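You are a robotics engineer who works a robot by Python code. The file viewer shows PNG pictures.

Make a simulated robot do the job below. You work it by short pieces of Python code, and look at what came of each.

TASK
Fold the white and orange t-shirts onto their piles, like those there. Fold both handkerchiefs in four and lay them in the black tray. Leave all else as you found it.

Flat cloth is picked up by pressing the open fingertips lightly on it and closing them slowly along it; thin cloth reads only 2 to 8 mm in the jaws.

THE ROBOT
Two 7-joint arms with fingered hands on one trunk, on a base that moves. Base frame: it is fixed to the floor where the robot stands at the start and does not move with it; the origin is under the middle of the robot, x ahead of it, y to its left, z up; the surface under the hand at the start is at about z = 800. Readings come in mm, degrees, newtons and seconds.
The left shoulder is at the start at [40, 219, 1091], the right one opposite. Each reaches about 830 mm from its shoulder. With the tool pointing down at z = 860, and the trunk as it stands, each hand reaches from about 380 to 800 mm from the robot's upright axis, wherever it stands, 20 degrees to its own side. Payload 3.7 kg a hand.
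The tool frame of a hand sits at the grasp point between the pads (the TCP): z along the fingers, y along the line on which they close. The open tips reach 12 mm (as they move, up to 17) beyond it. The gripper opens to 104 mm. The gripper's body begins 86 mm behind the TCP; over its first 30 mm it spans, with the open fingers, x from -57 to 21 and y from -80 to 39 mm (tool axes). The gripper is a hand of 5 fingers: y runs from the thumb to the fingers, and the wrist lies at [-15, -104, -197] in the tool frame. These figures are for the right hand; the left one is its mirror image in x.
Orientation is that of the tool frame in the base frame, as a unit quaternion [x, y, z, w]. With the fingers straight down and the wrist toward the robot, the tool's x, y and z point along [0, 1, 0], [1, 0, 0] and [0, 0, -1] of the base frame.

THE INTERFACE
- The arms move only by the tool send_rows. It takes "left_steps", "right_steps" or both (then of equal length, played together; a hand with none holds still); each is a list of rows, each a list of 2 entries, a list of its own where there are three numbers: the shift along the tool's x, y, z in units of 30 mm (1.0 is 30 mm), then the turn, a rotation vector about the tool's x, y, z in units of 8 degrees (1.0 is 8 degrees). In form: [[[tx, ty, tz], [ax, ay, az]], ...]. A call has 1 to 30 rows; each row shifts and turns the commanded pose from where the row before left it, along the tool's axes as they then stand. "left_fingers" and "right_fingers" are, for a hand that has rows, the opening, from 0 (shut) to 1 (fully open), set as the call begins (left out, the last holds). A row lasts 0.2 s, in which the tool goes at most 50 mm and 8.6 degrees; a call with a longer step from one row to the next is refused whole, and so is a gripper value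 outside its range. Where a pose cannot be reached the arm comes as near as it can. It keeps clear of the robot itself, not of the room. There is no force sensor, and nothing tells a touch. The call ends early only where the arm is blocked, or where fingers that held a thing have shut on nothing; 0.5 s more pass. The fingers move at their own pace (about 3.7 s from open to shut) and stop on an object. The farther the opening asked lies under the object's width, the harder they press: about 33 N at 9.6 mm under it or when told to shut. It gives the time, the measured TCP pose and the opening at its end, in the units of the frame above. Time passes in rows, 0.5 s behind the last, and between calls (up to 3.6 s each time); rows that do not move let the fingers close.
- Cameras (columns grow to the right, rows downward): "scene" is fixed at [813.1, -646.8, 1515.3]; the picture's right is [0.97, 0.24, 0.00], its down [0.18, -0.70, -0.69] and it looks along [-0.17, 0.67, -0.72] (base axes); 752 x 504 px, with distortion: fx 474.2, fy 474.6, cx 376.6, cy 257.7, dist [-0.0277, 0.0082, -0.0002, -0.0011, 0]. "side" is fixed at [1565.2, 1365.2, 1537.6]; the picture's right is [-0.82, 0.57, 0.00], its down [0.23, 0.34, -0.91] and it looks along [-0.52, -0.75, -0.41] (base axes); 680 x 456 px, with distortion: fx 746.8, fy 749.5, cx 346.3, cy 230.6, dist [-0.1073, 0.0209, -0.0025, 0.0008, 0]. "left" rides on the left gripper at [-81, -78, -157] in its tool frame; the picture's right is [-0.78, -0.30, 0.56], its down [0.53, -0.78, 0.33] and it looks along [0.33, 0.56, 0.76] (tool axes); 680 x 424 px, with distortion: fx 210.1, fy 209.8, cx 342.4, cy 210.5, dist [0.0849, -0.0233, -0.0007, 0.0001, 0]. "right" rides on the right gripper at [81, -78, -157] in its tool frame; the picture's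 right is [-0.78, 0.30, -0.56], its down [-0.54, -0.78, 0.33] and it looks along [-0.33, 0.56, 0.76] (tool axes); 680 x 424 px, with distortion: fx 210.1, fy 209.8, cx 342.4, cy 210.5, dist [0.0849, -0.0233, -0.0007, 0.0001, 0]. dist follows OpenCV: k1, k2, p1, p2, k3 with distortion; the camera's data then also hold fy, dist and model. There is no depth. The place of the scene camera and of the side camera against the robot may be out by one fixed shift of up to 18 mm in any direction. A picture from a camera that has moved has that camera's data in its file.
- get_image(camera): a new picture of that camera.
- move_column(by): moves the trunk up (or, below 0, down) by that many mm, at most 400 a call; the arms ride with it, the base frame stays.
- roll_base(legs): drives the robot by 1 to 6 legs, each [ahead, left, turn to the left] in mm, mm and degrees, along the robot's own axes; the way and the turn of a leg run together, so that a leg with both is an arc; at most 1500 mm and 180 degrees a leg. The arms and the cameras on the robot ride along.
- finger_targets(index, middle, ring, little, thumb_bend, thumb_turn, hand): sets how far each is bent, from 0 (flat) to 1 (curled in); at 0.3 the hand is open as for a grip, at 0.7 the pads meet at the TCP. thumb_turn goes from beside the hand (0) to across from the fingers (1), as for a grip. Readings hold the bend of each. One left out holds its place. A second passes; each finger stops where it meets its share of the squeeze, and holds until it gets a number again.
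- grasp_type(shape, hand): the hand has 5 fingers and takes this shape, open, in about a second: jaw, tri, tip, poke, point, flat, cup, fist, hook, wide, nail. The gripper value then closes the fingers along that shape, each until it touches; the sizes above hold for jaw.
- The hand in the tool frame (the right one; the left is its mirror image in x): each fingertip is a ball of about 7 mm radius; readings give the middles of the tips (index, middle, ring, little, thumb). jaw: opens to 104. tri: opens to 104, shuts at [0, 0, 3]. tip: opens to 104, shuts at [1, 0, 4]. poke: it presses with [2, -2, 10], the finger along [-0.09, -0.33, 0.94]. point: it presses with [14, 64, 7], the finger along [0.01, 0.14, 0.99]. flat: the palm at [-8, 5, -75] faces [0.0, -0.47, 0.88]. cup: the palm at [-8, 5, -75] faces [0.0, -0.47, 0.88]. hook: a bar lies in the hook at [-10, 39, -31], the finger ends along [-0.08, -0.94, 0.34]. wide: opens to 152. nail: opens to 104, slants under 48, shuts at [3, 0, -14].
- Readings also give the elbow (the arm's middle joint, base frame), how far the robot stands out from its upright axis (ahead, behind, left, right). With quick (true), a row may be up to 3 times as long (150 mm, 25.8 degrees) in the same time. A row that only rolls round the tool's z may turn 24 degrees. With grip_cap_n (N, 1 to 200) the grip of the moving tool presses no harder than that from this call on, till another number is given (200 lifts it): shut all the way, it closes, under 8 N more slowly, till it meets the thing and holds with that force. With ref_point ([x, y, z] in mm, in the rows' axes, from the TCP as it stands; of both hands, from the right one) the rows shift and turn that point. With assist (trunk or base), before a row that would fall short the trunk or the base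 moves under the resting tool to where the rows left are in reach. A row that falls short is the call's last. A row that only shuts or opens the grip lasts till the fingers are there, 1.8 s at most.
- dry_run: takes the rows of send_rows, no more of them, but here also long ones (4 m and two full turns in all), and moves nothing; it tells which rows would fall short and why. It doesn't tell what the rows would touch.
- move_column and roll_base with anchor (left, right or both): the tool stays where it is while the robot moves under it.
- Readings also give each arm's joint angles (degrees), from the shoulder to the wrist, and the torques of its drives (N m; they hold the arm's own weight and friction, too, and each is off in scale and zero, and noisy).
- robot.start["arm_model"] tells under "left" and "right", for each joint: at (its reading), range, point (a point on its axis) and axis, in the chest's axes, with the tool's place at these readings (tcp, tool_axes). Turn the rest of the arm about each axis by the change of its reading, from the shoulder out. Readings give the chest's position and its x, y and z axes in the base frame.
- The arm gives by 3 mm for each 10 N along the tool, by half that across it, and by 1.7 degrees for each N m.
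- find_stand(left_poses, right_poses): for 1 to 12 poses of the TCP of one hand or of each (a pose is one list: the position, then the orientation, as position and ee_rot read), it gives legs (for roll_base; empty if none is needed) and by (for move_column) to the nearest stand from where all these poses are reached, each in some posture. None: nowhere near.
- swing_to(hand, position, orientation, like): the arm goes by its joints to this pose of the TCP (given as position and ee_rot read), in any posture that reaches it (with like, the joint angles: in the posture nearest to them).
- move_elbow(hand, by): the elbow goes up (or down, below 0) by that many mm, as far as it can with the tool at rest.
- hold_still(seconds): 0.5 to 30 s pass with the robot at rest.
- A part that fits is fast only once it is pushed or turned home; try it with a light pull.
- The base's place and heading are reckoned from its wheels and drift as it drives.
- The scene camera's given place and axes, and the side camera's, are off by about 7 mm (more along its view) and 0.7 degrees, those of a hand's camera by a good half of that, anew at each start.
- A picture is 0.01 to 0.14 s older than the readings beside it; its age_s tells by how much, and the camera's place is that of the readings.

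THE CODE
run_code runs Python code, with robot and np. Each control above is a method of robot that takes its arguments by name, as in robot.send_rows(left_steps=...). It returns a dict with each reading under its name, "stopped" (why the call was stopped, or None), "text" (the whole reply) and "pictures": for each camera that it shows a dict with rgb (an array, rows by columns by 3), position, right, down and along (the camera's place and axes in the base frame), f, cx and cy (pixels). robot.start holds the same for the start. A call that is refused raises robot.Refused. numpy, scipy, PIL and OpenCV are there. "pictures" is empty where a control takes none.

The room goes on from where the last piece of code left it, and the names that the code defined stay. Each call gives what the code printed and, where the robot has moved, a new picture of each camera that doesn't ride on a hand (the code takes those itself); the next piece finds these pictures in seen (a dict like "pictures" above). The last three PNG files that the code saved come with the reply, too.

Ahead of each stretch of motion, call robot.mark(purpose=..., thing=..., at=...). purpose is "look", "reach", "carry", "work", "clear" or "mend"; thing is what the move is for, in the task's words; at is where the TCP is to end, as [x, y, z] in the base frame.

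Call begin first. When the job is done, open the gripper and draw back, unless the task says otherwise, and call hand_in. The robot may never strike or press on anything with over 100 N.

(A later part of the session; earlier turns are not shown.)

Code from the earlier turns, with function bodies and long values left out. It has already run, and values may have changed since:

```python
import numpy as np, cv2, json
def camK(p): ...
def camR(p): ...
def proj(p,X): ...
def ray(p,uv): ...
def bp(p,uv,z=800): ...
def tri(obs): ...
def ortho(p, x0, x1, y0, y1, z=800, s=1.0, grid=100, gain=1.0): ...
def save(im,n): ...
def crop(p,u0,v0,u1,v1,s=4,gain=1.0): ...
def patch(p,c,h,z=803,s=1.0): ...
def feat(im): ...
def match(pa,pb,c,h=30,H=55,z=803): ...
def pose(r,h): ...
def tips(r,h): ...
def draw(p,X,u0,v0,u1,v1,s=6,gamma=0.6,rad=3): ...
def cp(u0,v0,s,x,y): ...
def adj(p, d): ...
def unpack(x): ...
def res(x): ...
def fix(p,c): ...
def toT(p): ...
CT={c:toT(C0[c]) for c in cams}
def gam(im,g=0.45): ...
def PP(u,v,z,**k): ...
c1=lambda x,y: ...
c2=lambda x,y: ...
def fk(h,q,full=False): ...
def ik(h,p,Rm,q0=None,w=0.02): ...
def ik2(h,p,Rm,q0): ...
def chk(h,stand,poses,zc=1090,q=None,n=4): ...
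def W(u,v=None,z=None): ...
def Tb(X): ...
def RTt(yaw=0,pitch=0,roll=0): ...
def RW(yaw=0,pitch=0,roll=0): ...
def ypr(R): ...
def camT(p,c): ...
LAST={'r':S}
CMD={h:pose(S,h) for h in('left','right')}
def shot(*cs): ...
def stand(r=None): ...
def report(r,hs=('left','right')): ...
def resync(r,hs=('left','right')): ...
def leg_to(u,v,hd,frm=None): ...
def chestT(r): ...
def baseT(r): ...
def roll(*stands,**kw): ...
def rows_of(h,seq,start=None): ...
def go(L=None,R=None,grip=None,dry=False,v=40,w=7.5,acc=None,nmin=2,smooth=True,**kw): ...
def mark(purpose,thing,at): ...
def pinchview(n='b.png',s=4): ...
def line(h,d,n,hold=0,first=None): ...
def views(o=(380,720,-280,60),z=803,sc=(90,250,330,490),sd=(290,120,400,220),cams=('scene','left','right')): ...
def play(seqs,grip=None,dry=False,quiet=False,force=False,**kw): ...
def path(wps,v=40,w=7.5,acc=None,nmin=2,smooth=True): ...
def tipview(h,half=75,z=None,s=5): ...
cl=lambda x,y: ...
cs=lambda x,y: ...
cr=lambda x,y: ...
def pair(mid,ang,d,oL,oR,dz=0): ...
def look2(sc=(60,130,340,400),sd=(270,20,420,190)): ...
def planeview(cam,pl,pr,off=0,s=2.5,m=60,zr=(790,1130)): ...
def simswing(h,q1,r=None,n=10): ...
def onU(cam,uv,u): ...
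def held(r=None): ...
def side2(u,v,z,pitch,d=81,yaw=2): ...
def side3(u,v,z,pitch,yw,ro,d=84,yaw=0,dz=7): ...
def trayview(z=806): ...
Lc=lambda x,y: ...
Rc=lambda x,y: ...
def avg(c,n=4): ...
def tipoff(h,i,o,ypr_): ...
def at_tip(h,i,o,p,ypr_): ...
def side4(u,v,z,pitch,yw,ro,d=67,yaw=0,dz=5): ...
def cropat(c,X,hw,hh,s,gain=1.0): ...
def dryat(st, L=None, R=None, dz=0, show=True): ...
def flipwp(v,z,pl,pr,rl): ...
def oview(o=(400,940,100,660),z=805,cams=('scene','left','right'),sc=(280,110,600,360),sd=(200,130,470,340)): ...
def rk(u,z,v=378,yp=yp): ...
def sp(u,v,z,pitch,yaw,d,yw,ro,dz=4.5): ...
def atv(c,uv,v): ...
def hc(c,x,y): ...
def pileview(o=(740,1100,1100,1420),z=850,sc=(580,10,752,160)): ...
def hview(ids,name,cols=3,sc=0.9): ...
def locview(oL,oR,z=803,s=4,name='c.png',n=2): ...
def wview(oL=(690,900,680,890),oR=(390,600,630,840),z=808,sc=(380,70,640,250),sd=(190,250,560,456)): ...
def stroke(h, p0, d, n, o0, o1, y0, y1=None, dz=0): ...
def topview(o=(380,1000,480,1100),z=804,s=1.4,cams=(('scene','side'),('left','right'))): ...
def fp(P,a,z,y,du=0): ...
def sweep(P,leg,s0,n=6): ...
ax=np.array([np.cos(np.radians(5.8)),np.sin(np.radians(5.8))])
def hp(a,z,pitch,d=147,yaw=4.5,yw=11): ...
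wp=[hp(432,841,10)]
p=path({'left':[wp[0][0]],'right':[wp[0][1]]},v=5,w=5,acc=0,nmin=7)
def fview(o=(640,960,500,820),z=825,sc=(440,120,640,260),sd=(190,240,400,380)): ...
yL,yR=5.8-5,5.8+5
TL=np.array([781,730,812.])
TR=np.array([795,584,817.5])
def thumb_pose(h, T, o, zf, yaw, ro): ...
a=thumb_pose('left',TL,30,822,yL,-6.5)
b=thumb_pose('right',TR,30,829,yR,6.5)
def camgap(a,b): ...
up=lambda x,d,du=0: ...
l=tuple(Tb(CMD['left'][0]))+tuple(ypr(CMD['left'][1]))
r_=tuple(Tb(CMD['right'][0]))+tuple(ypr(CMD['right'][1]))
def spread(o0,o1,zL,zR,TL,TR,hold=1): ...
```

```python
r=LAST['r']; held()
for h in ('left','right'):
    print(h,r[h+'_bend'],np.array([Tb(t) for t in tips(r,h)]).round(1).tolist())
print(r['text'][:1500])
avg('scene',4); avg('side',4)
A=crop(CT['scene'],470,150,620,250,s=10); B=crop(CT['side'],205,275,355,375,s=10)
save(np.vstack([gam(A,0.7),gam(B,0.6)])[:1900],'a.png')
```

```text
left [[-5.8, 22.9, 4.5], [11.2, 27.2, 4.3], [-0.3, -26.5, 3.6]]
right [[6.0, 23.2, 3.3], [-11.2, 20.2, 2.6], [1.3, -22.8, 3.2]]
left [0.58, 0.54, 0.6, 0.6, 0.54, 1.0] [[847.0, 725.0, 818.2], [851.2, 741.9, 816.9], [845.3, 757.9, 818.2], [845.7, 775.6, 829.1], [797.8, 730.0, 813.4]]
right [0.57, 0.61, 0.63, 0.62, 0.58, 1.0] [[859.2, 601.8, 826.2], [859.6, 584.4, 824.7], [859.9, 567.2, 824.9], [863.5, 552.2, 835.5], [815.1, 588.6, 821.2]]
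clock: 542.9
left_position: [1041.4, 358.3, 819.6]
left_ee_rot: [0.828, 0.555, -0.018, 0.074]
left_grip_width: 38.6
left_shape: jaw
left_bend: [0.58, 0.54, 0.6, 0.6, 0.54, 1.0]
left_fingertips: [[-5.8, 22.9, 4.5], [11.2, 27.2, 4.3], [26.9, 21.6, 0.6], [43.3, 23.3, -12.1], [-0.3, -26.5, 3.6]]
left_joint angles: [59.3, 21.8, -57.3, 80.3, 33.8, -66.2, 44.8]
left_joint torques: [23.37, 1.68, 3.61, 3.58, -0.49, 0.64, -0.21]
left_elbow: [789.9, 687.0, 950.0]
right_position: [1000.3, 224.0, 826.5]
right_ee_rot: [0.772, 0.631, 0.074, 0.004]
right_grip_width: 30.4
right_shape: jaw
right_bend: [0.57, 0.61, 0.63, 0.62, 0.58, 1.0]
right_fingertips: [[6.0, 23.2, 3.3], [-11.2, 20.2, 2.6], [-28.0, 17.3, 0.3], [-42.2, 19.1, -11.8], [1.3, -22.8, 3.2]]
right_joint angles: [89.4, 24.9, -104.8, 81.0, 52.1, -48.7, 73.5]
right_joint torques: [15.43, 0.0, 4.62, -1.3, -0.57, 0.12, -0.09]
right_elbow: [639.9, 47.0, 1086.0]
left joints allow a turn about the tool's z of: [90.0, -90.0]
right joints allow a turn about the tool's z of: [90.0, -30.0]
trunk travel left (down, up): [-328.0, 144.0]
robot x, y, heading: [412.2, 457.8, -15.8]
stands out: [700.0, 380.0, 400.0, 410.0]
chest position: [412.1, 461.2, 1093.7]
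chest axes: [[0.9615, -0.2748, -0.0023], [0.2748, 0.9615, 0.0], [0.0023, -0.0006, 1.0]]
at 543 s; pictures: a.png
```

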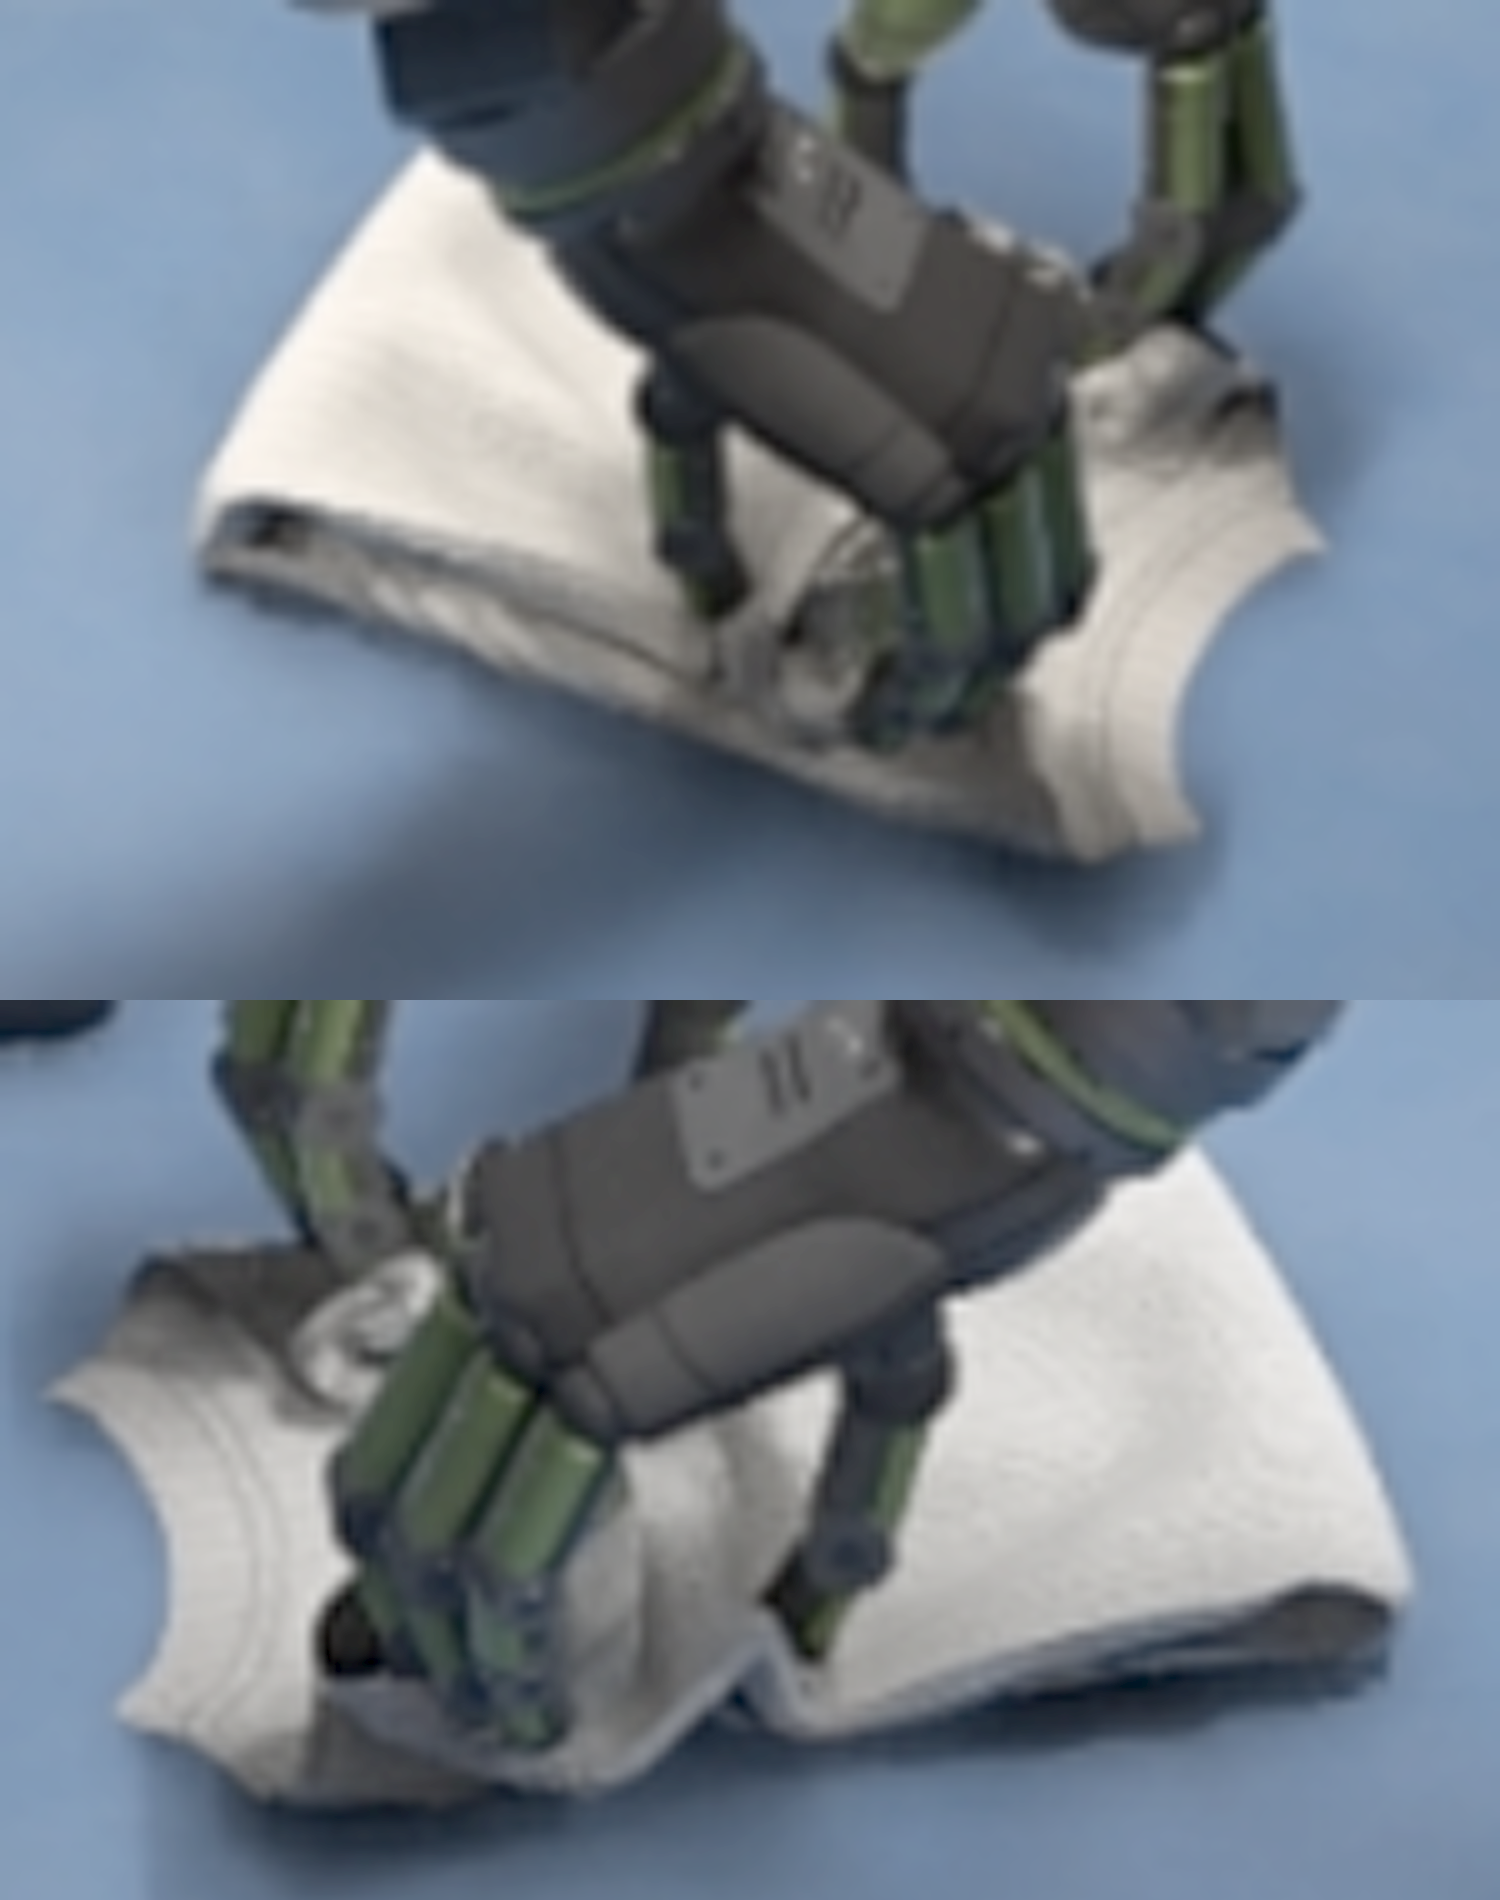

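```python
mark('mend','white t-shirt',(824,731,820))
r=robot.finger_targets(index=0.24,middle=0.24,ring=0.24,little=0.24,hand='left'); LAST['r']=r; report(r); held(); print(r['left_bend'])
def fview2():
    fview()
    avg('scene',2); avg('side',2)
    A=crop(CT['scene'],470,150,620,250,s=6); B=crop(CT['side'],200,275,360,375,s=6)
    save(np.hstack([gam(A,0.7),gam(B,0.6)]),'a.png')
fview2()
```

```text
left [823.7 731.1 819.5] ypr [ 0.6  5.9 -6.5] dev [0.2 0.2 0.5] grip 74.2 q [ 59  22 -57  80  34 -66  45] tipz [826.  823.2 826.5 840.  814.2]
right [837.4 591.3 826.4] ypr [10.8  5.7  6.3] dev [ 0.5 -0.4  1.1] grip 30.7 q [  89   25 -105   81   52  -49   74] tipz [826.1 824.6 824.8 835.6 821.1]
t 544.2 stand [204.6 581.1   6.8] chest z 1093.7
left [[-7.2, 63.3, 0.8], [11.0, 69.0, 2.2], [-0.4, -26.4, 2.7]]
right [[6.0, 23.2, 3.3], [-11.2, 20.2, 2.6], [1.3, -22.8, 3.2]]
[0.28, 0.24, 0.24, 0.29, 0.58, 1.0]
at 544 s; pictures: scene, side, b.png, c.png, a.png
```

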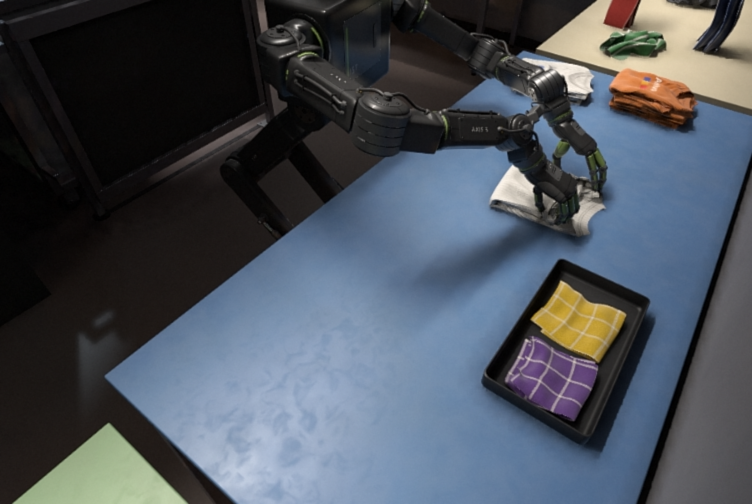

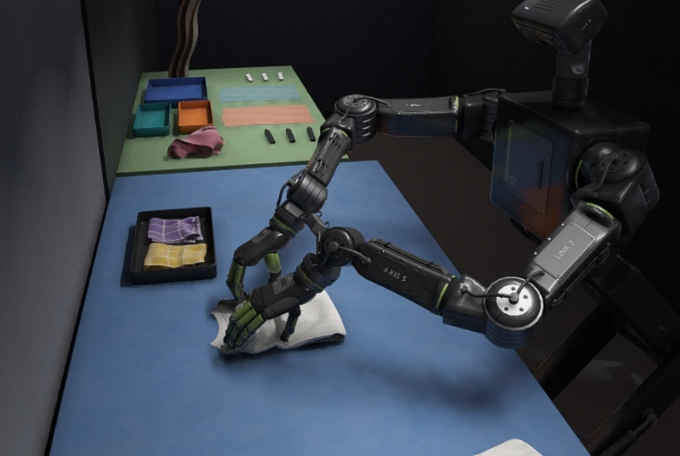

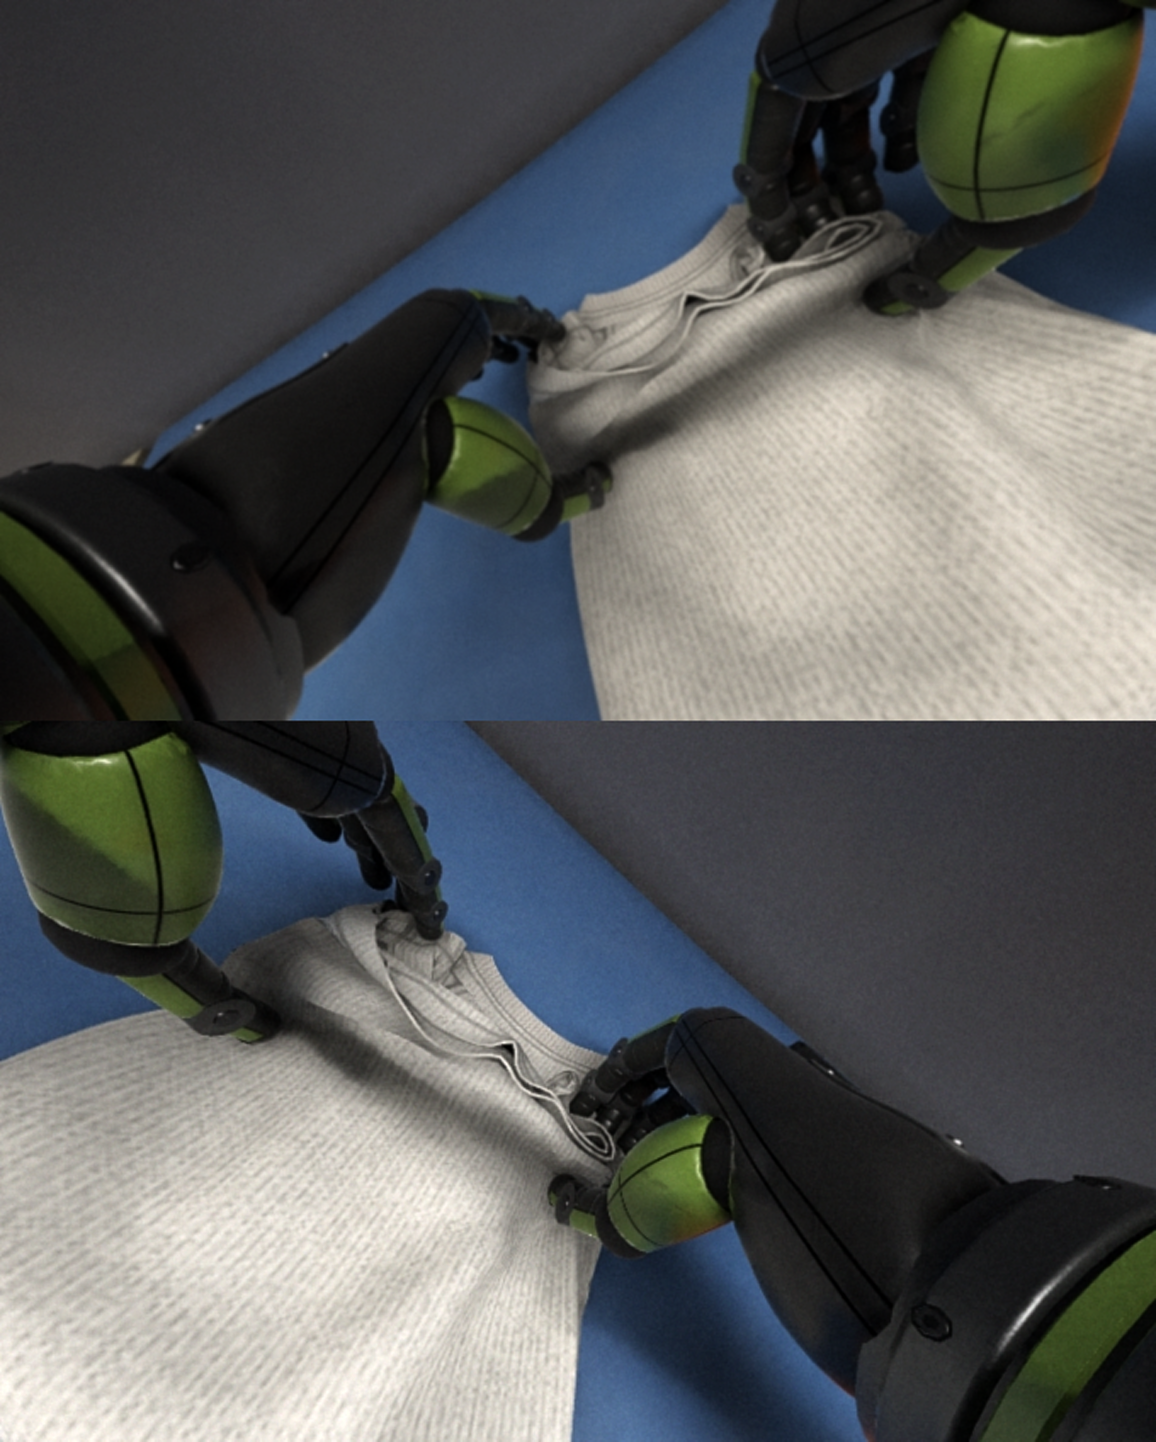

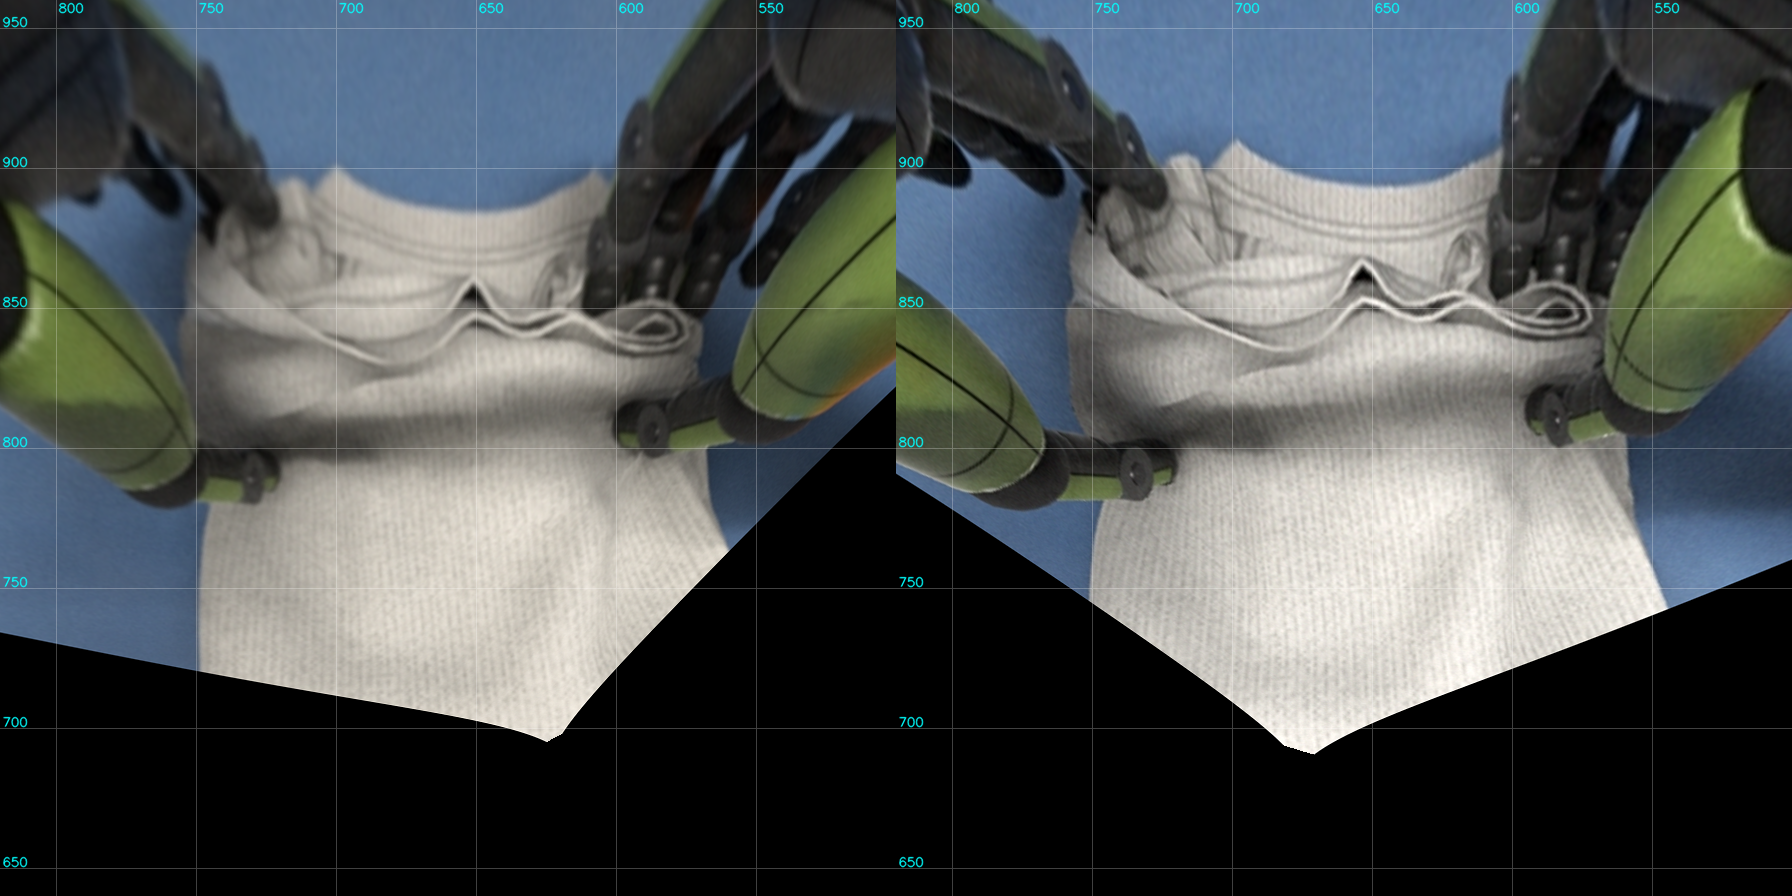

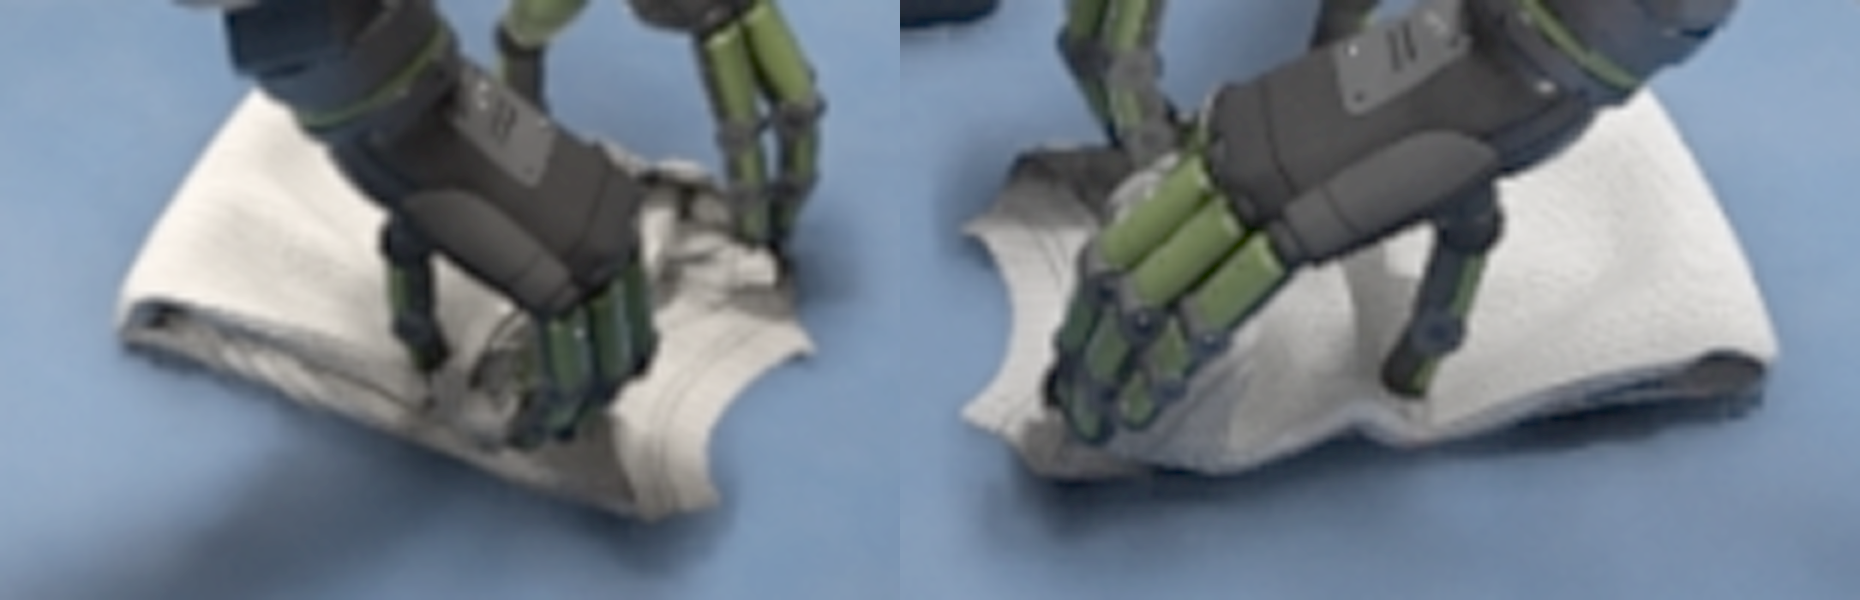

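```python
mark('mend','white t-shirt',(837,591,826))
r=robot.finger_targets(index=0.24,middle=0.24,ring=0.24,little=0.24,hand='right'); LAST['r']=r; report(r); held()
fview2()
```

```text
left [823.8 731.1 819.4] ypr [ 0.6  5.9 -6.5] dev [0.3 0.2 0.4] grip 79.5 q [ 59  22 -57  80  34 -66  45] tipz [827.9 823.1 826.4 842.1 815. ]
right [837.1 591.3 826. ] ypr [10.8  5.7  6.3] dev [ 0.2 -0.4  0.7] grip 69.9 q [  89   25 -105   81   52  -49   74] tipz [832.2 829.  832.3 846.9 820.7]
t 545.5 stand [204.6 581.1   6.8] chest z 1093.7
left [[-7.2, 68.0, -0.7], [11.0, 69.0, 2.2], [-0.1, -27.0, 1.7]]
right [[6.9, 63.6, 0.9], [-11.1, 69.3, 2.7], [1.3, -22.8, 3.2]]
at 546 s; pictures: scene, side, b.png, c.png, a.png
```

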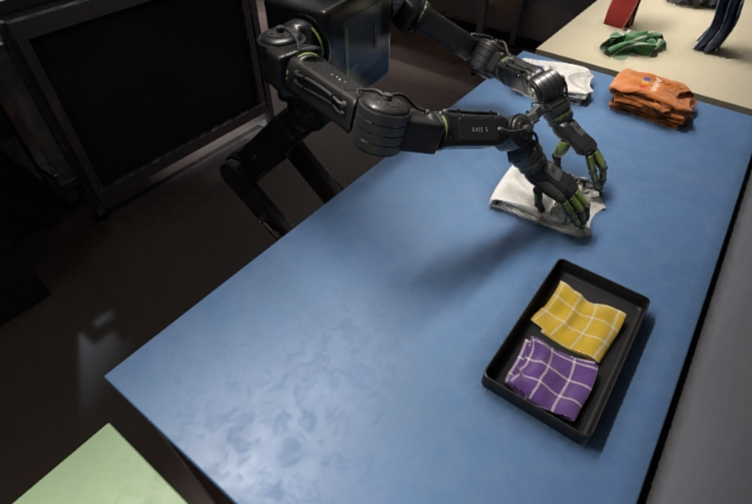

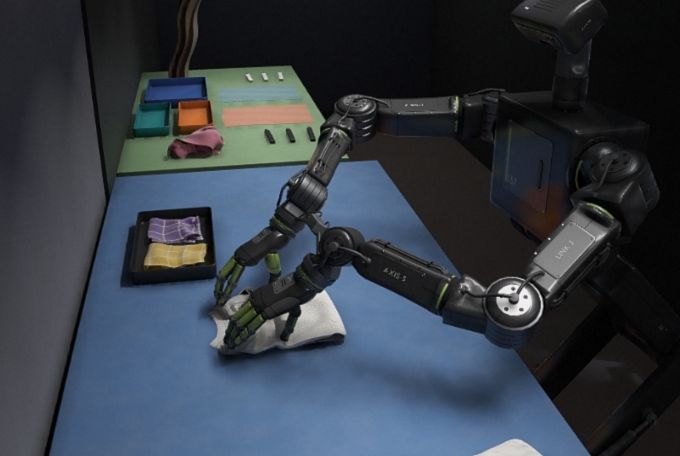

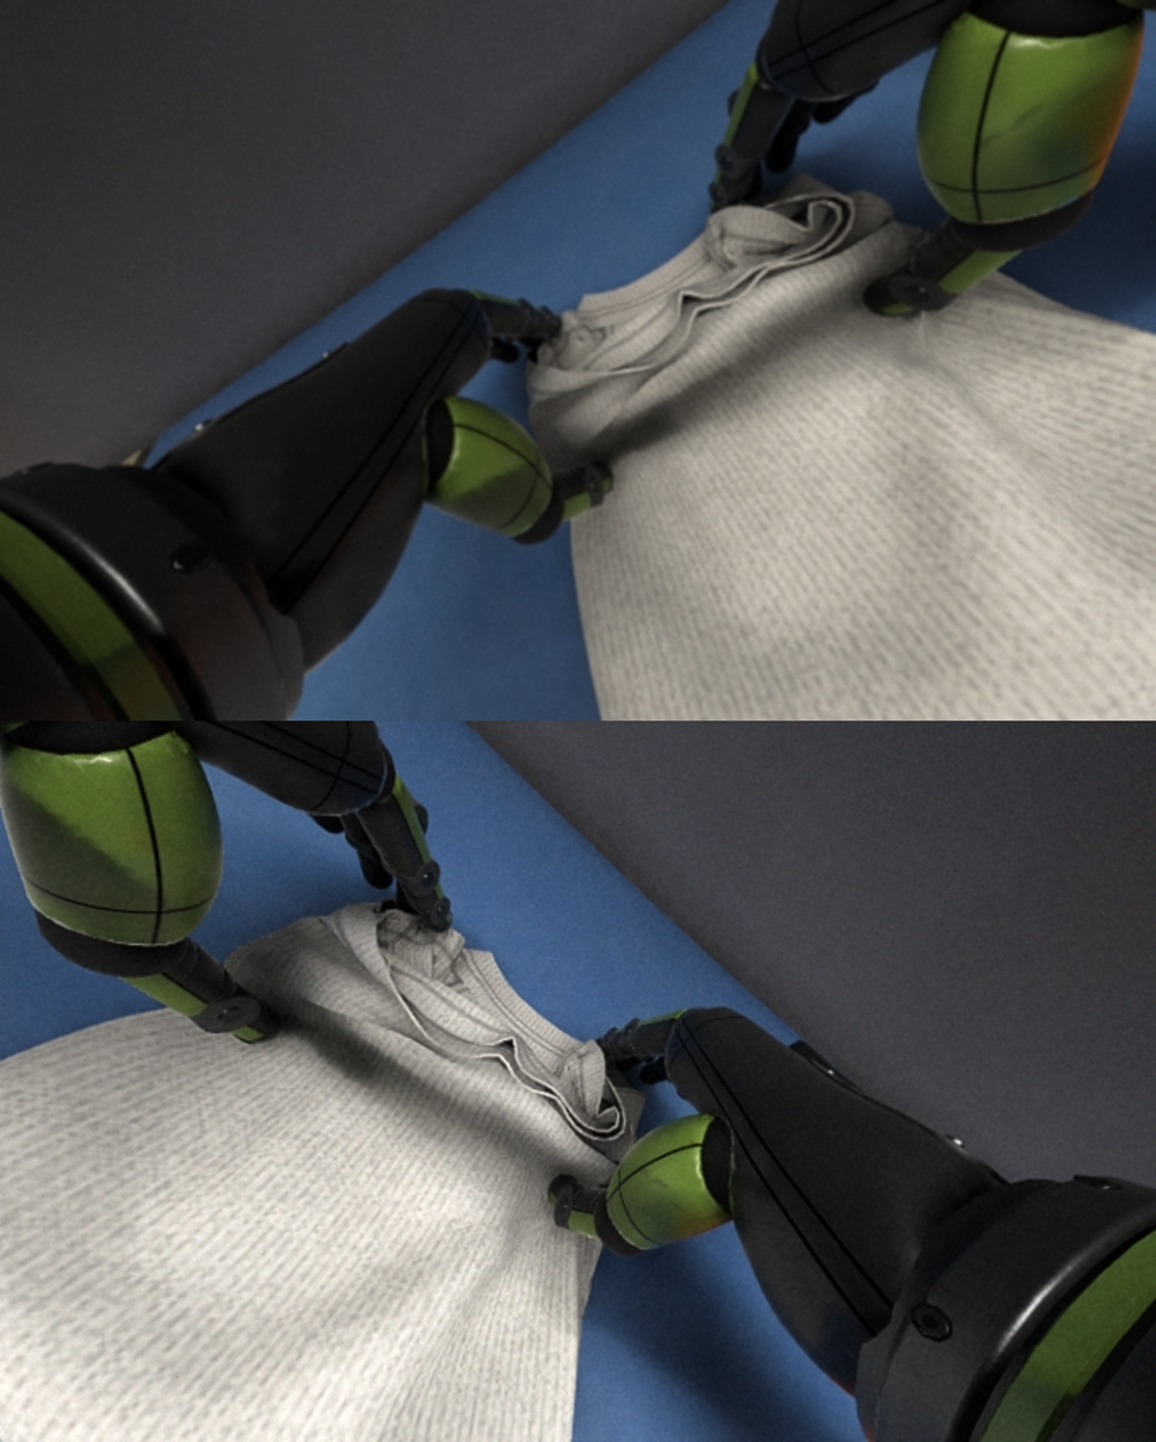

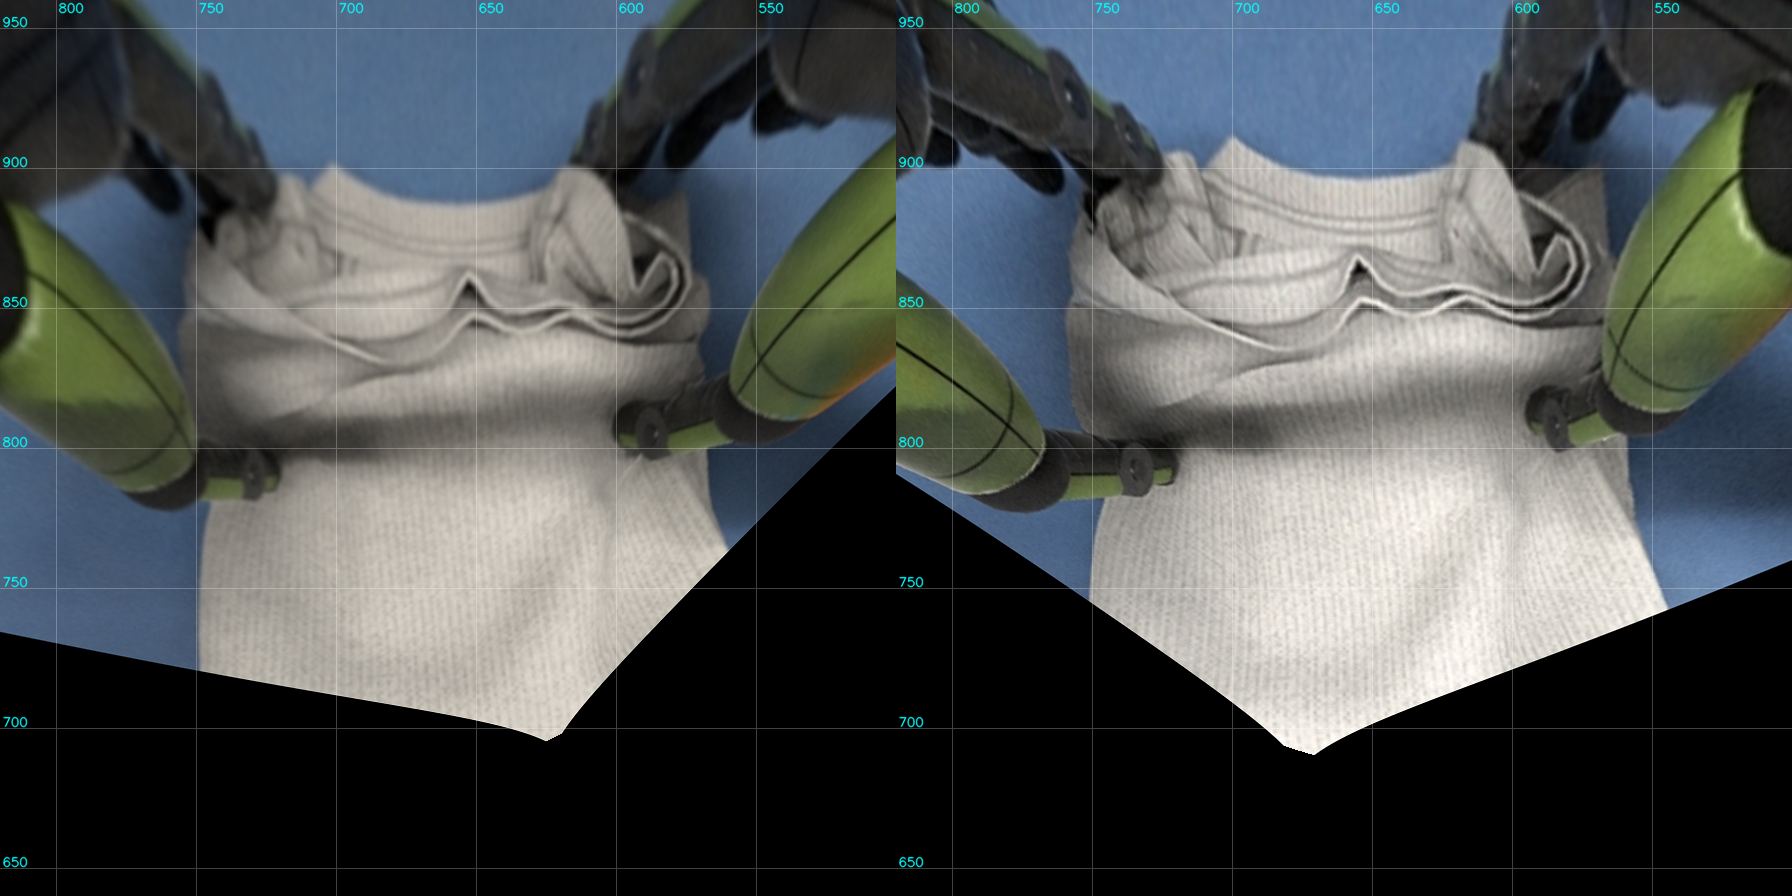

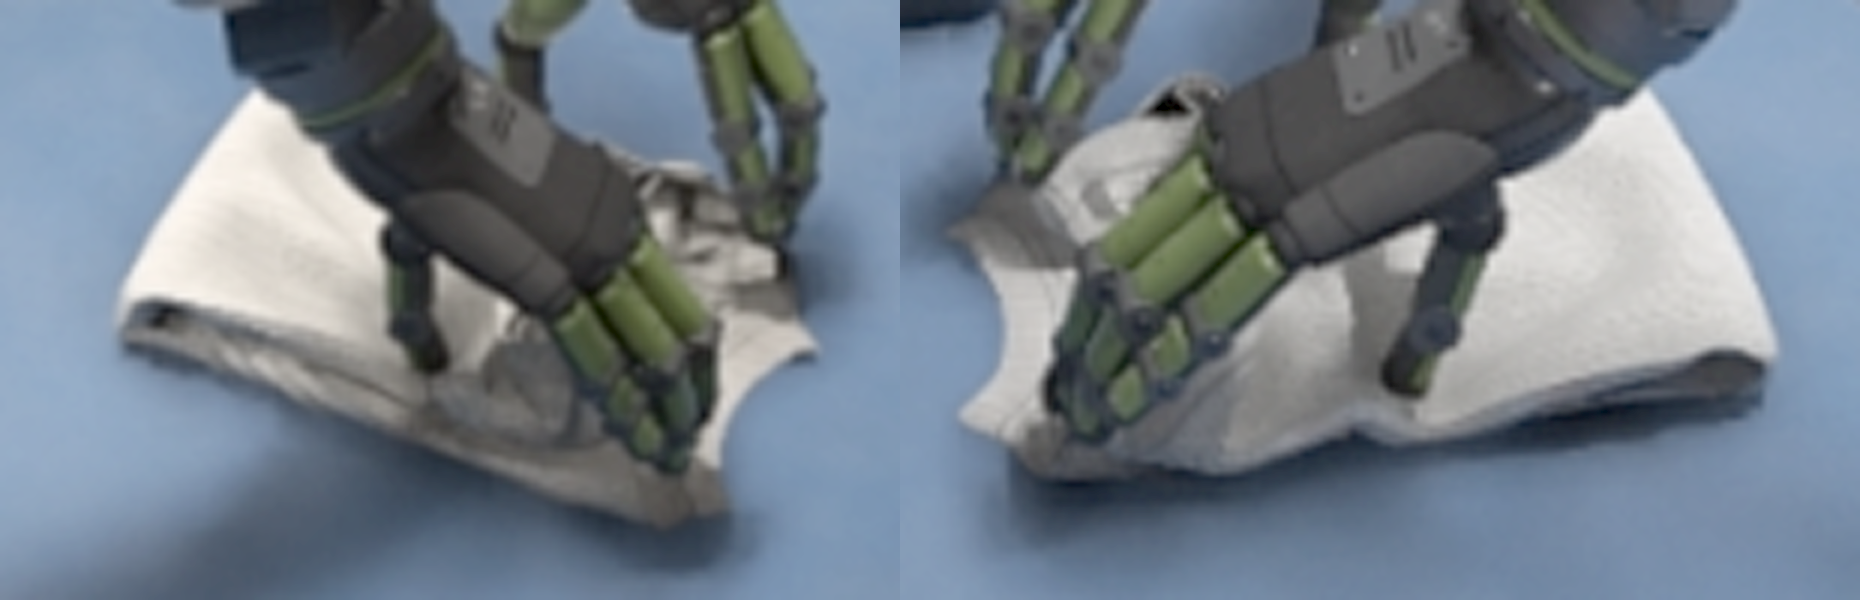

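```python
mark('work','white t-shirt',(905,665,838))
l=tuple(Tb(CMD['left'][0])); r_=tuple(Tb(CMD['right'][0]))
def off(p,a,dv,dz,y): return (p[0]+a*ax[0],p[1]+a*ax[1]+dv,p[2]+dz)+tuple(y)
go(L=[off(l,2,-1,13,(1,9,-6.5)),off(l,25,-5,17,(1,11,-6.5)),off(l,75,-6,15,(1,12,-6.5))],
   R=[off(r_,2,0,11,(11,9,6.5)),off(r_,22,3,14,(11,11,6.5)),off(r_,72,3,12,(11,12,6.5))],v=14,w=4)
fview2()
```

```text
left [898.6 732.8 834.1] ypr [ 0.9 12.  -6.7] dev [0.5 0.3 0.1] grip 80.0 q [ 65  14 -58  61  33 -54  39] tipz [849.8 845.1 848.1 863.  825.2]
right [908.6 601.5 838. ] ypr [11.1 12.1  6.5] dev [ 0.2 -0.5  0.7] grip 76.0 q [  89   18 -105   64   54  -39   66] tipz [854.1 848.7 851.7 866.2 829.8]
t 548.3 stand [204.6 581.1   6.8] chest z 1089.9
at 548 s; pictures: scene, side, b.png, c.png, a.png
```

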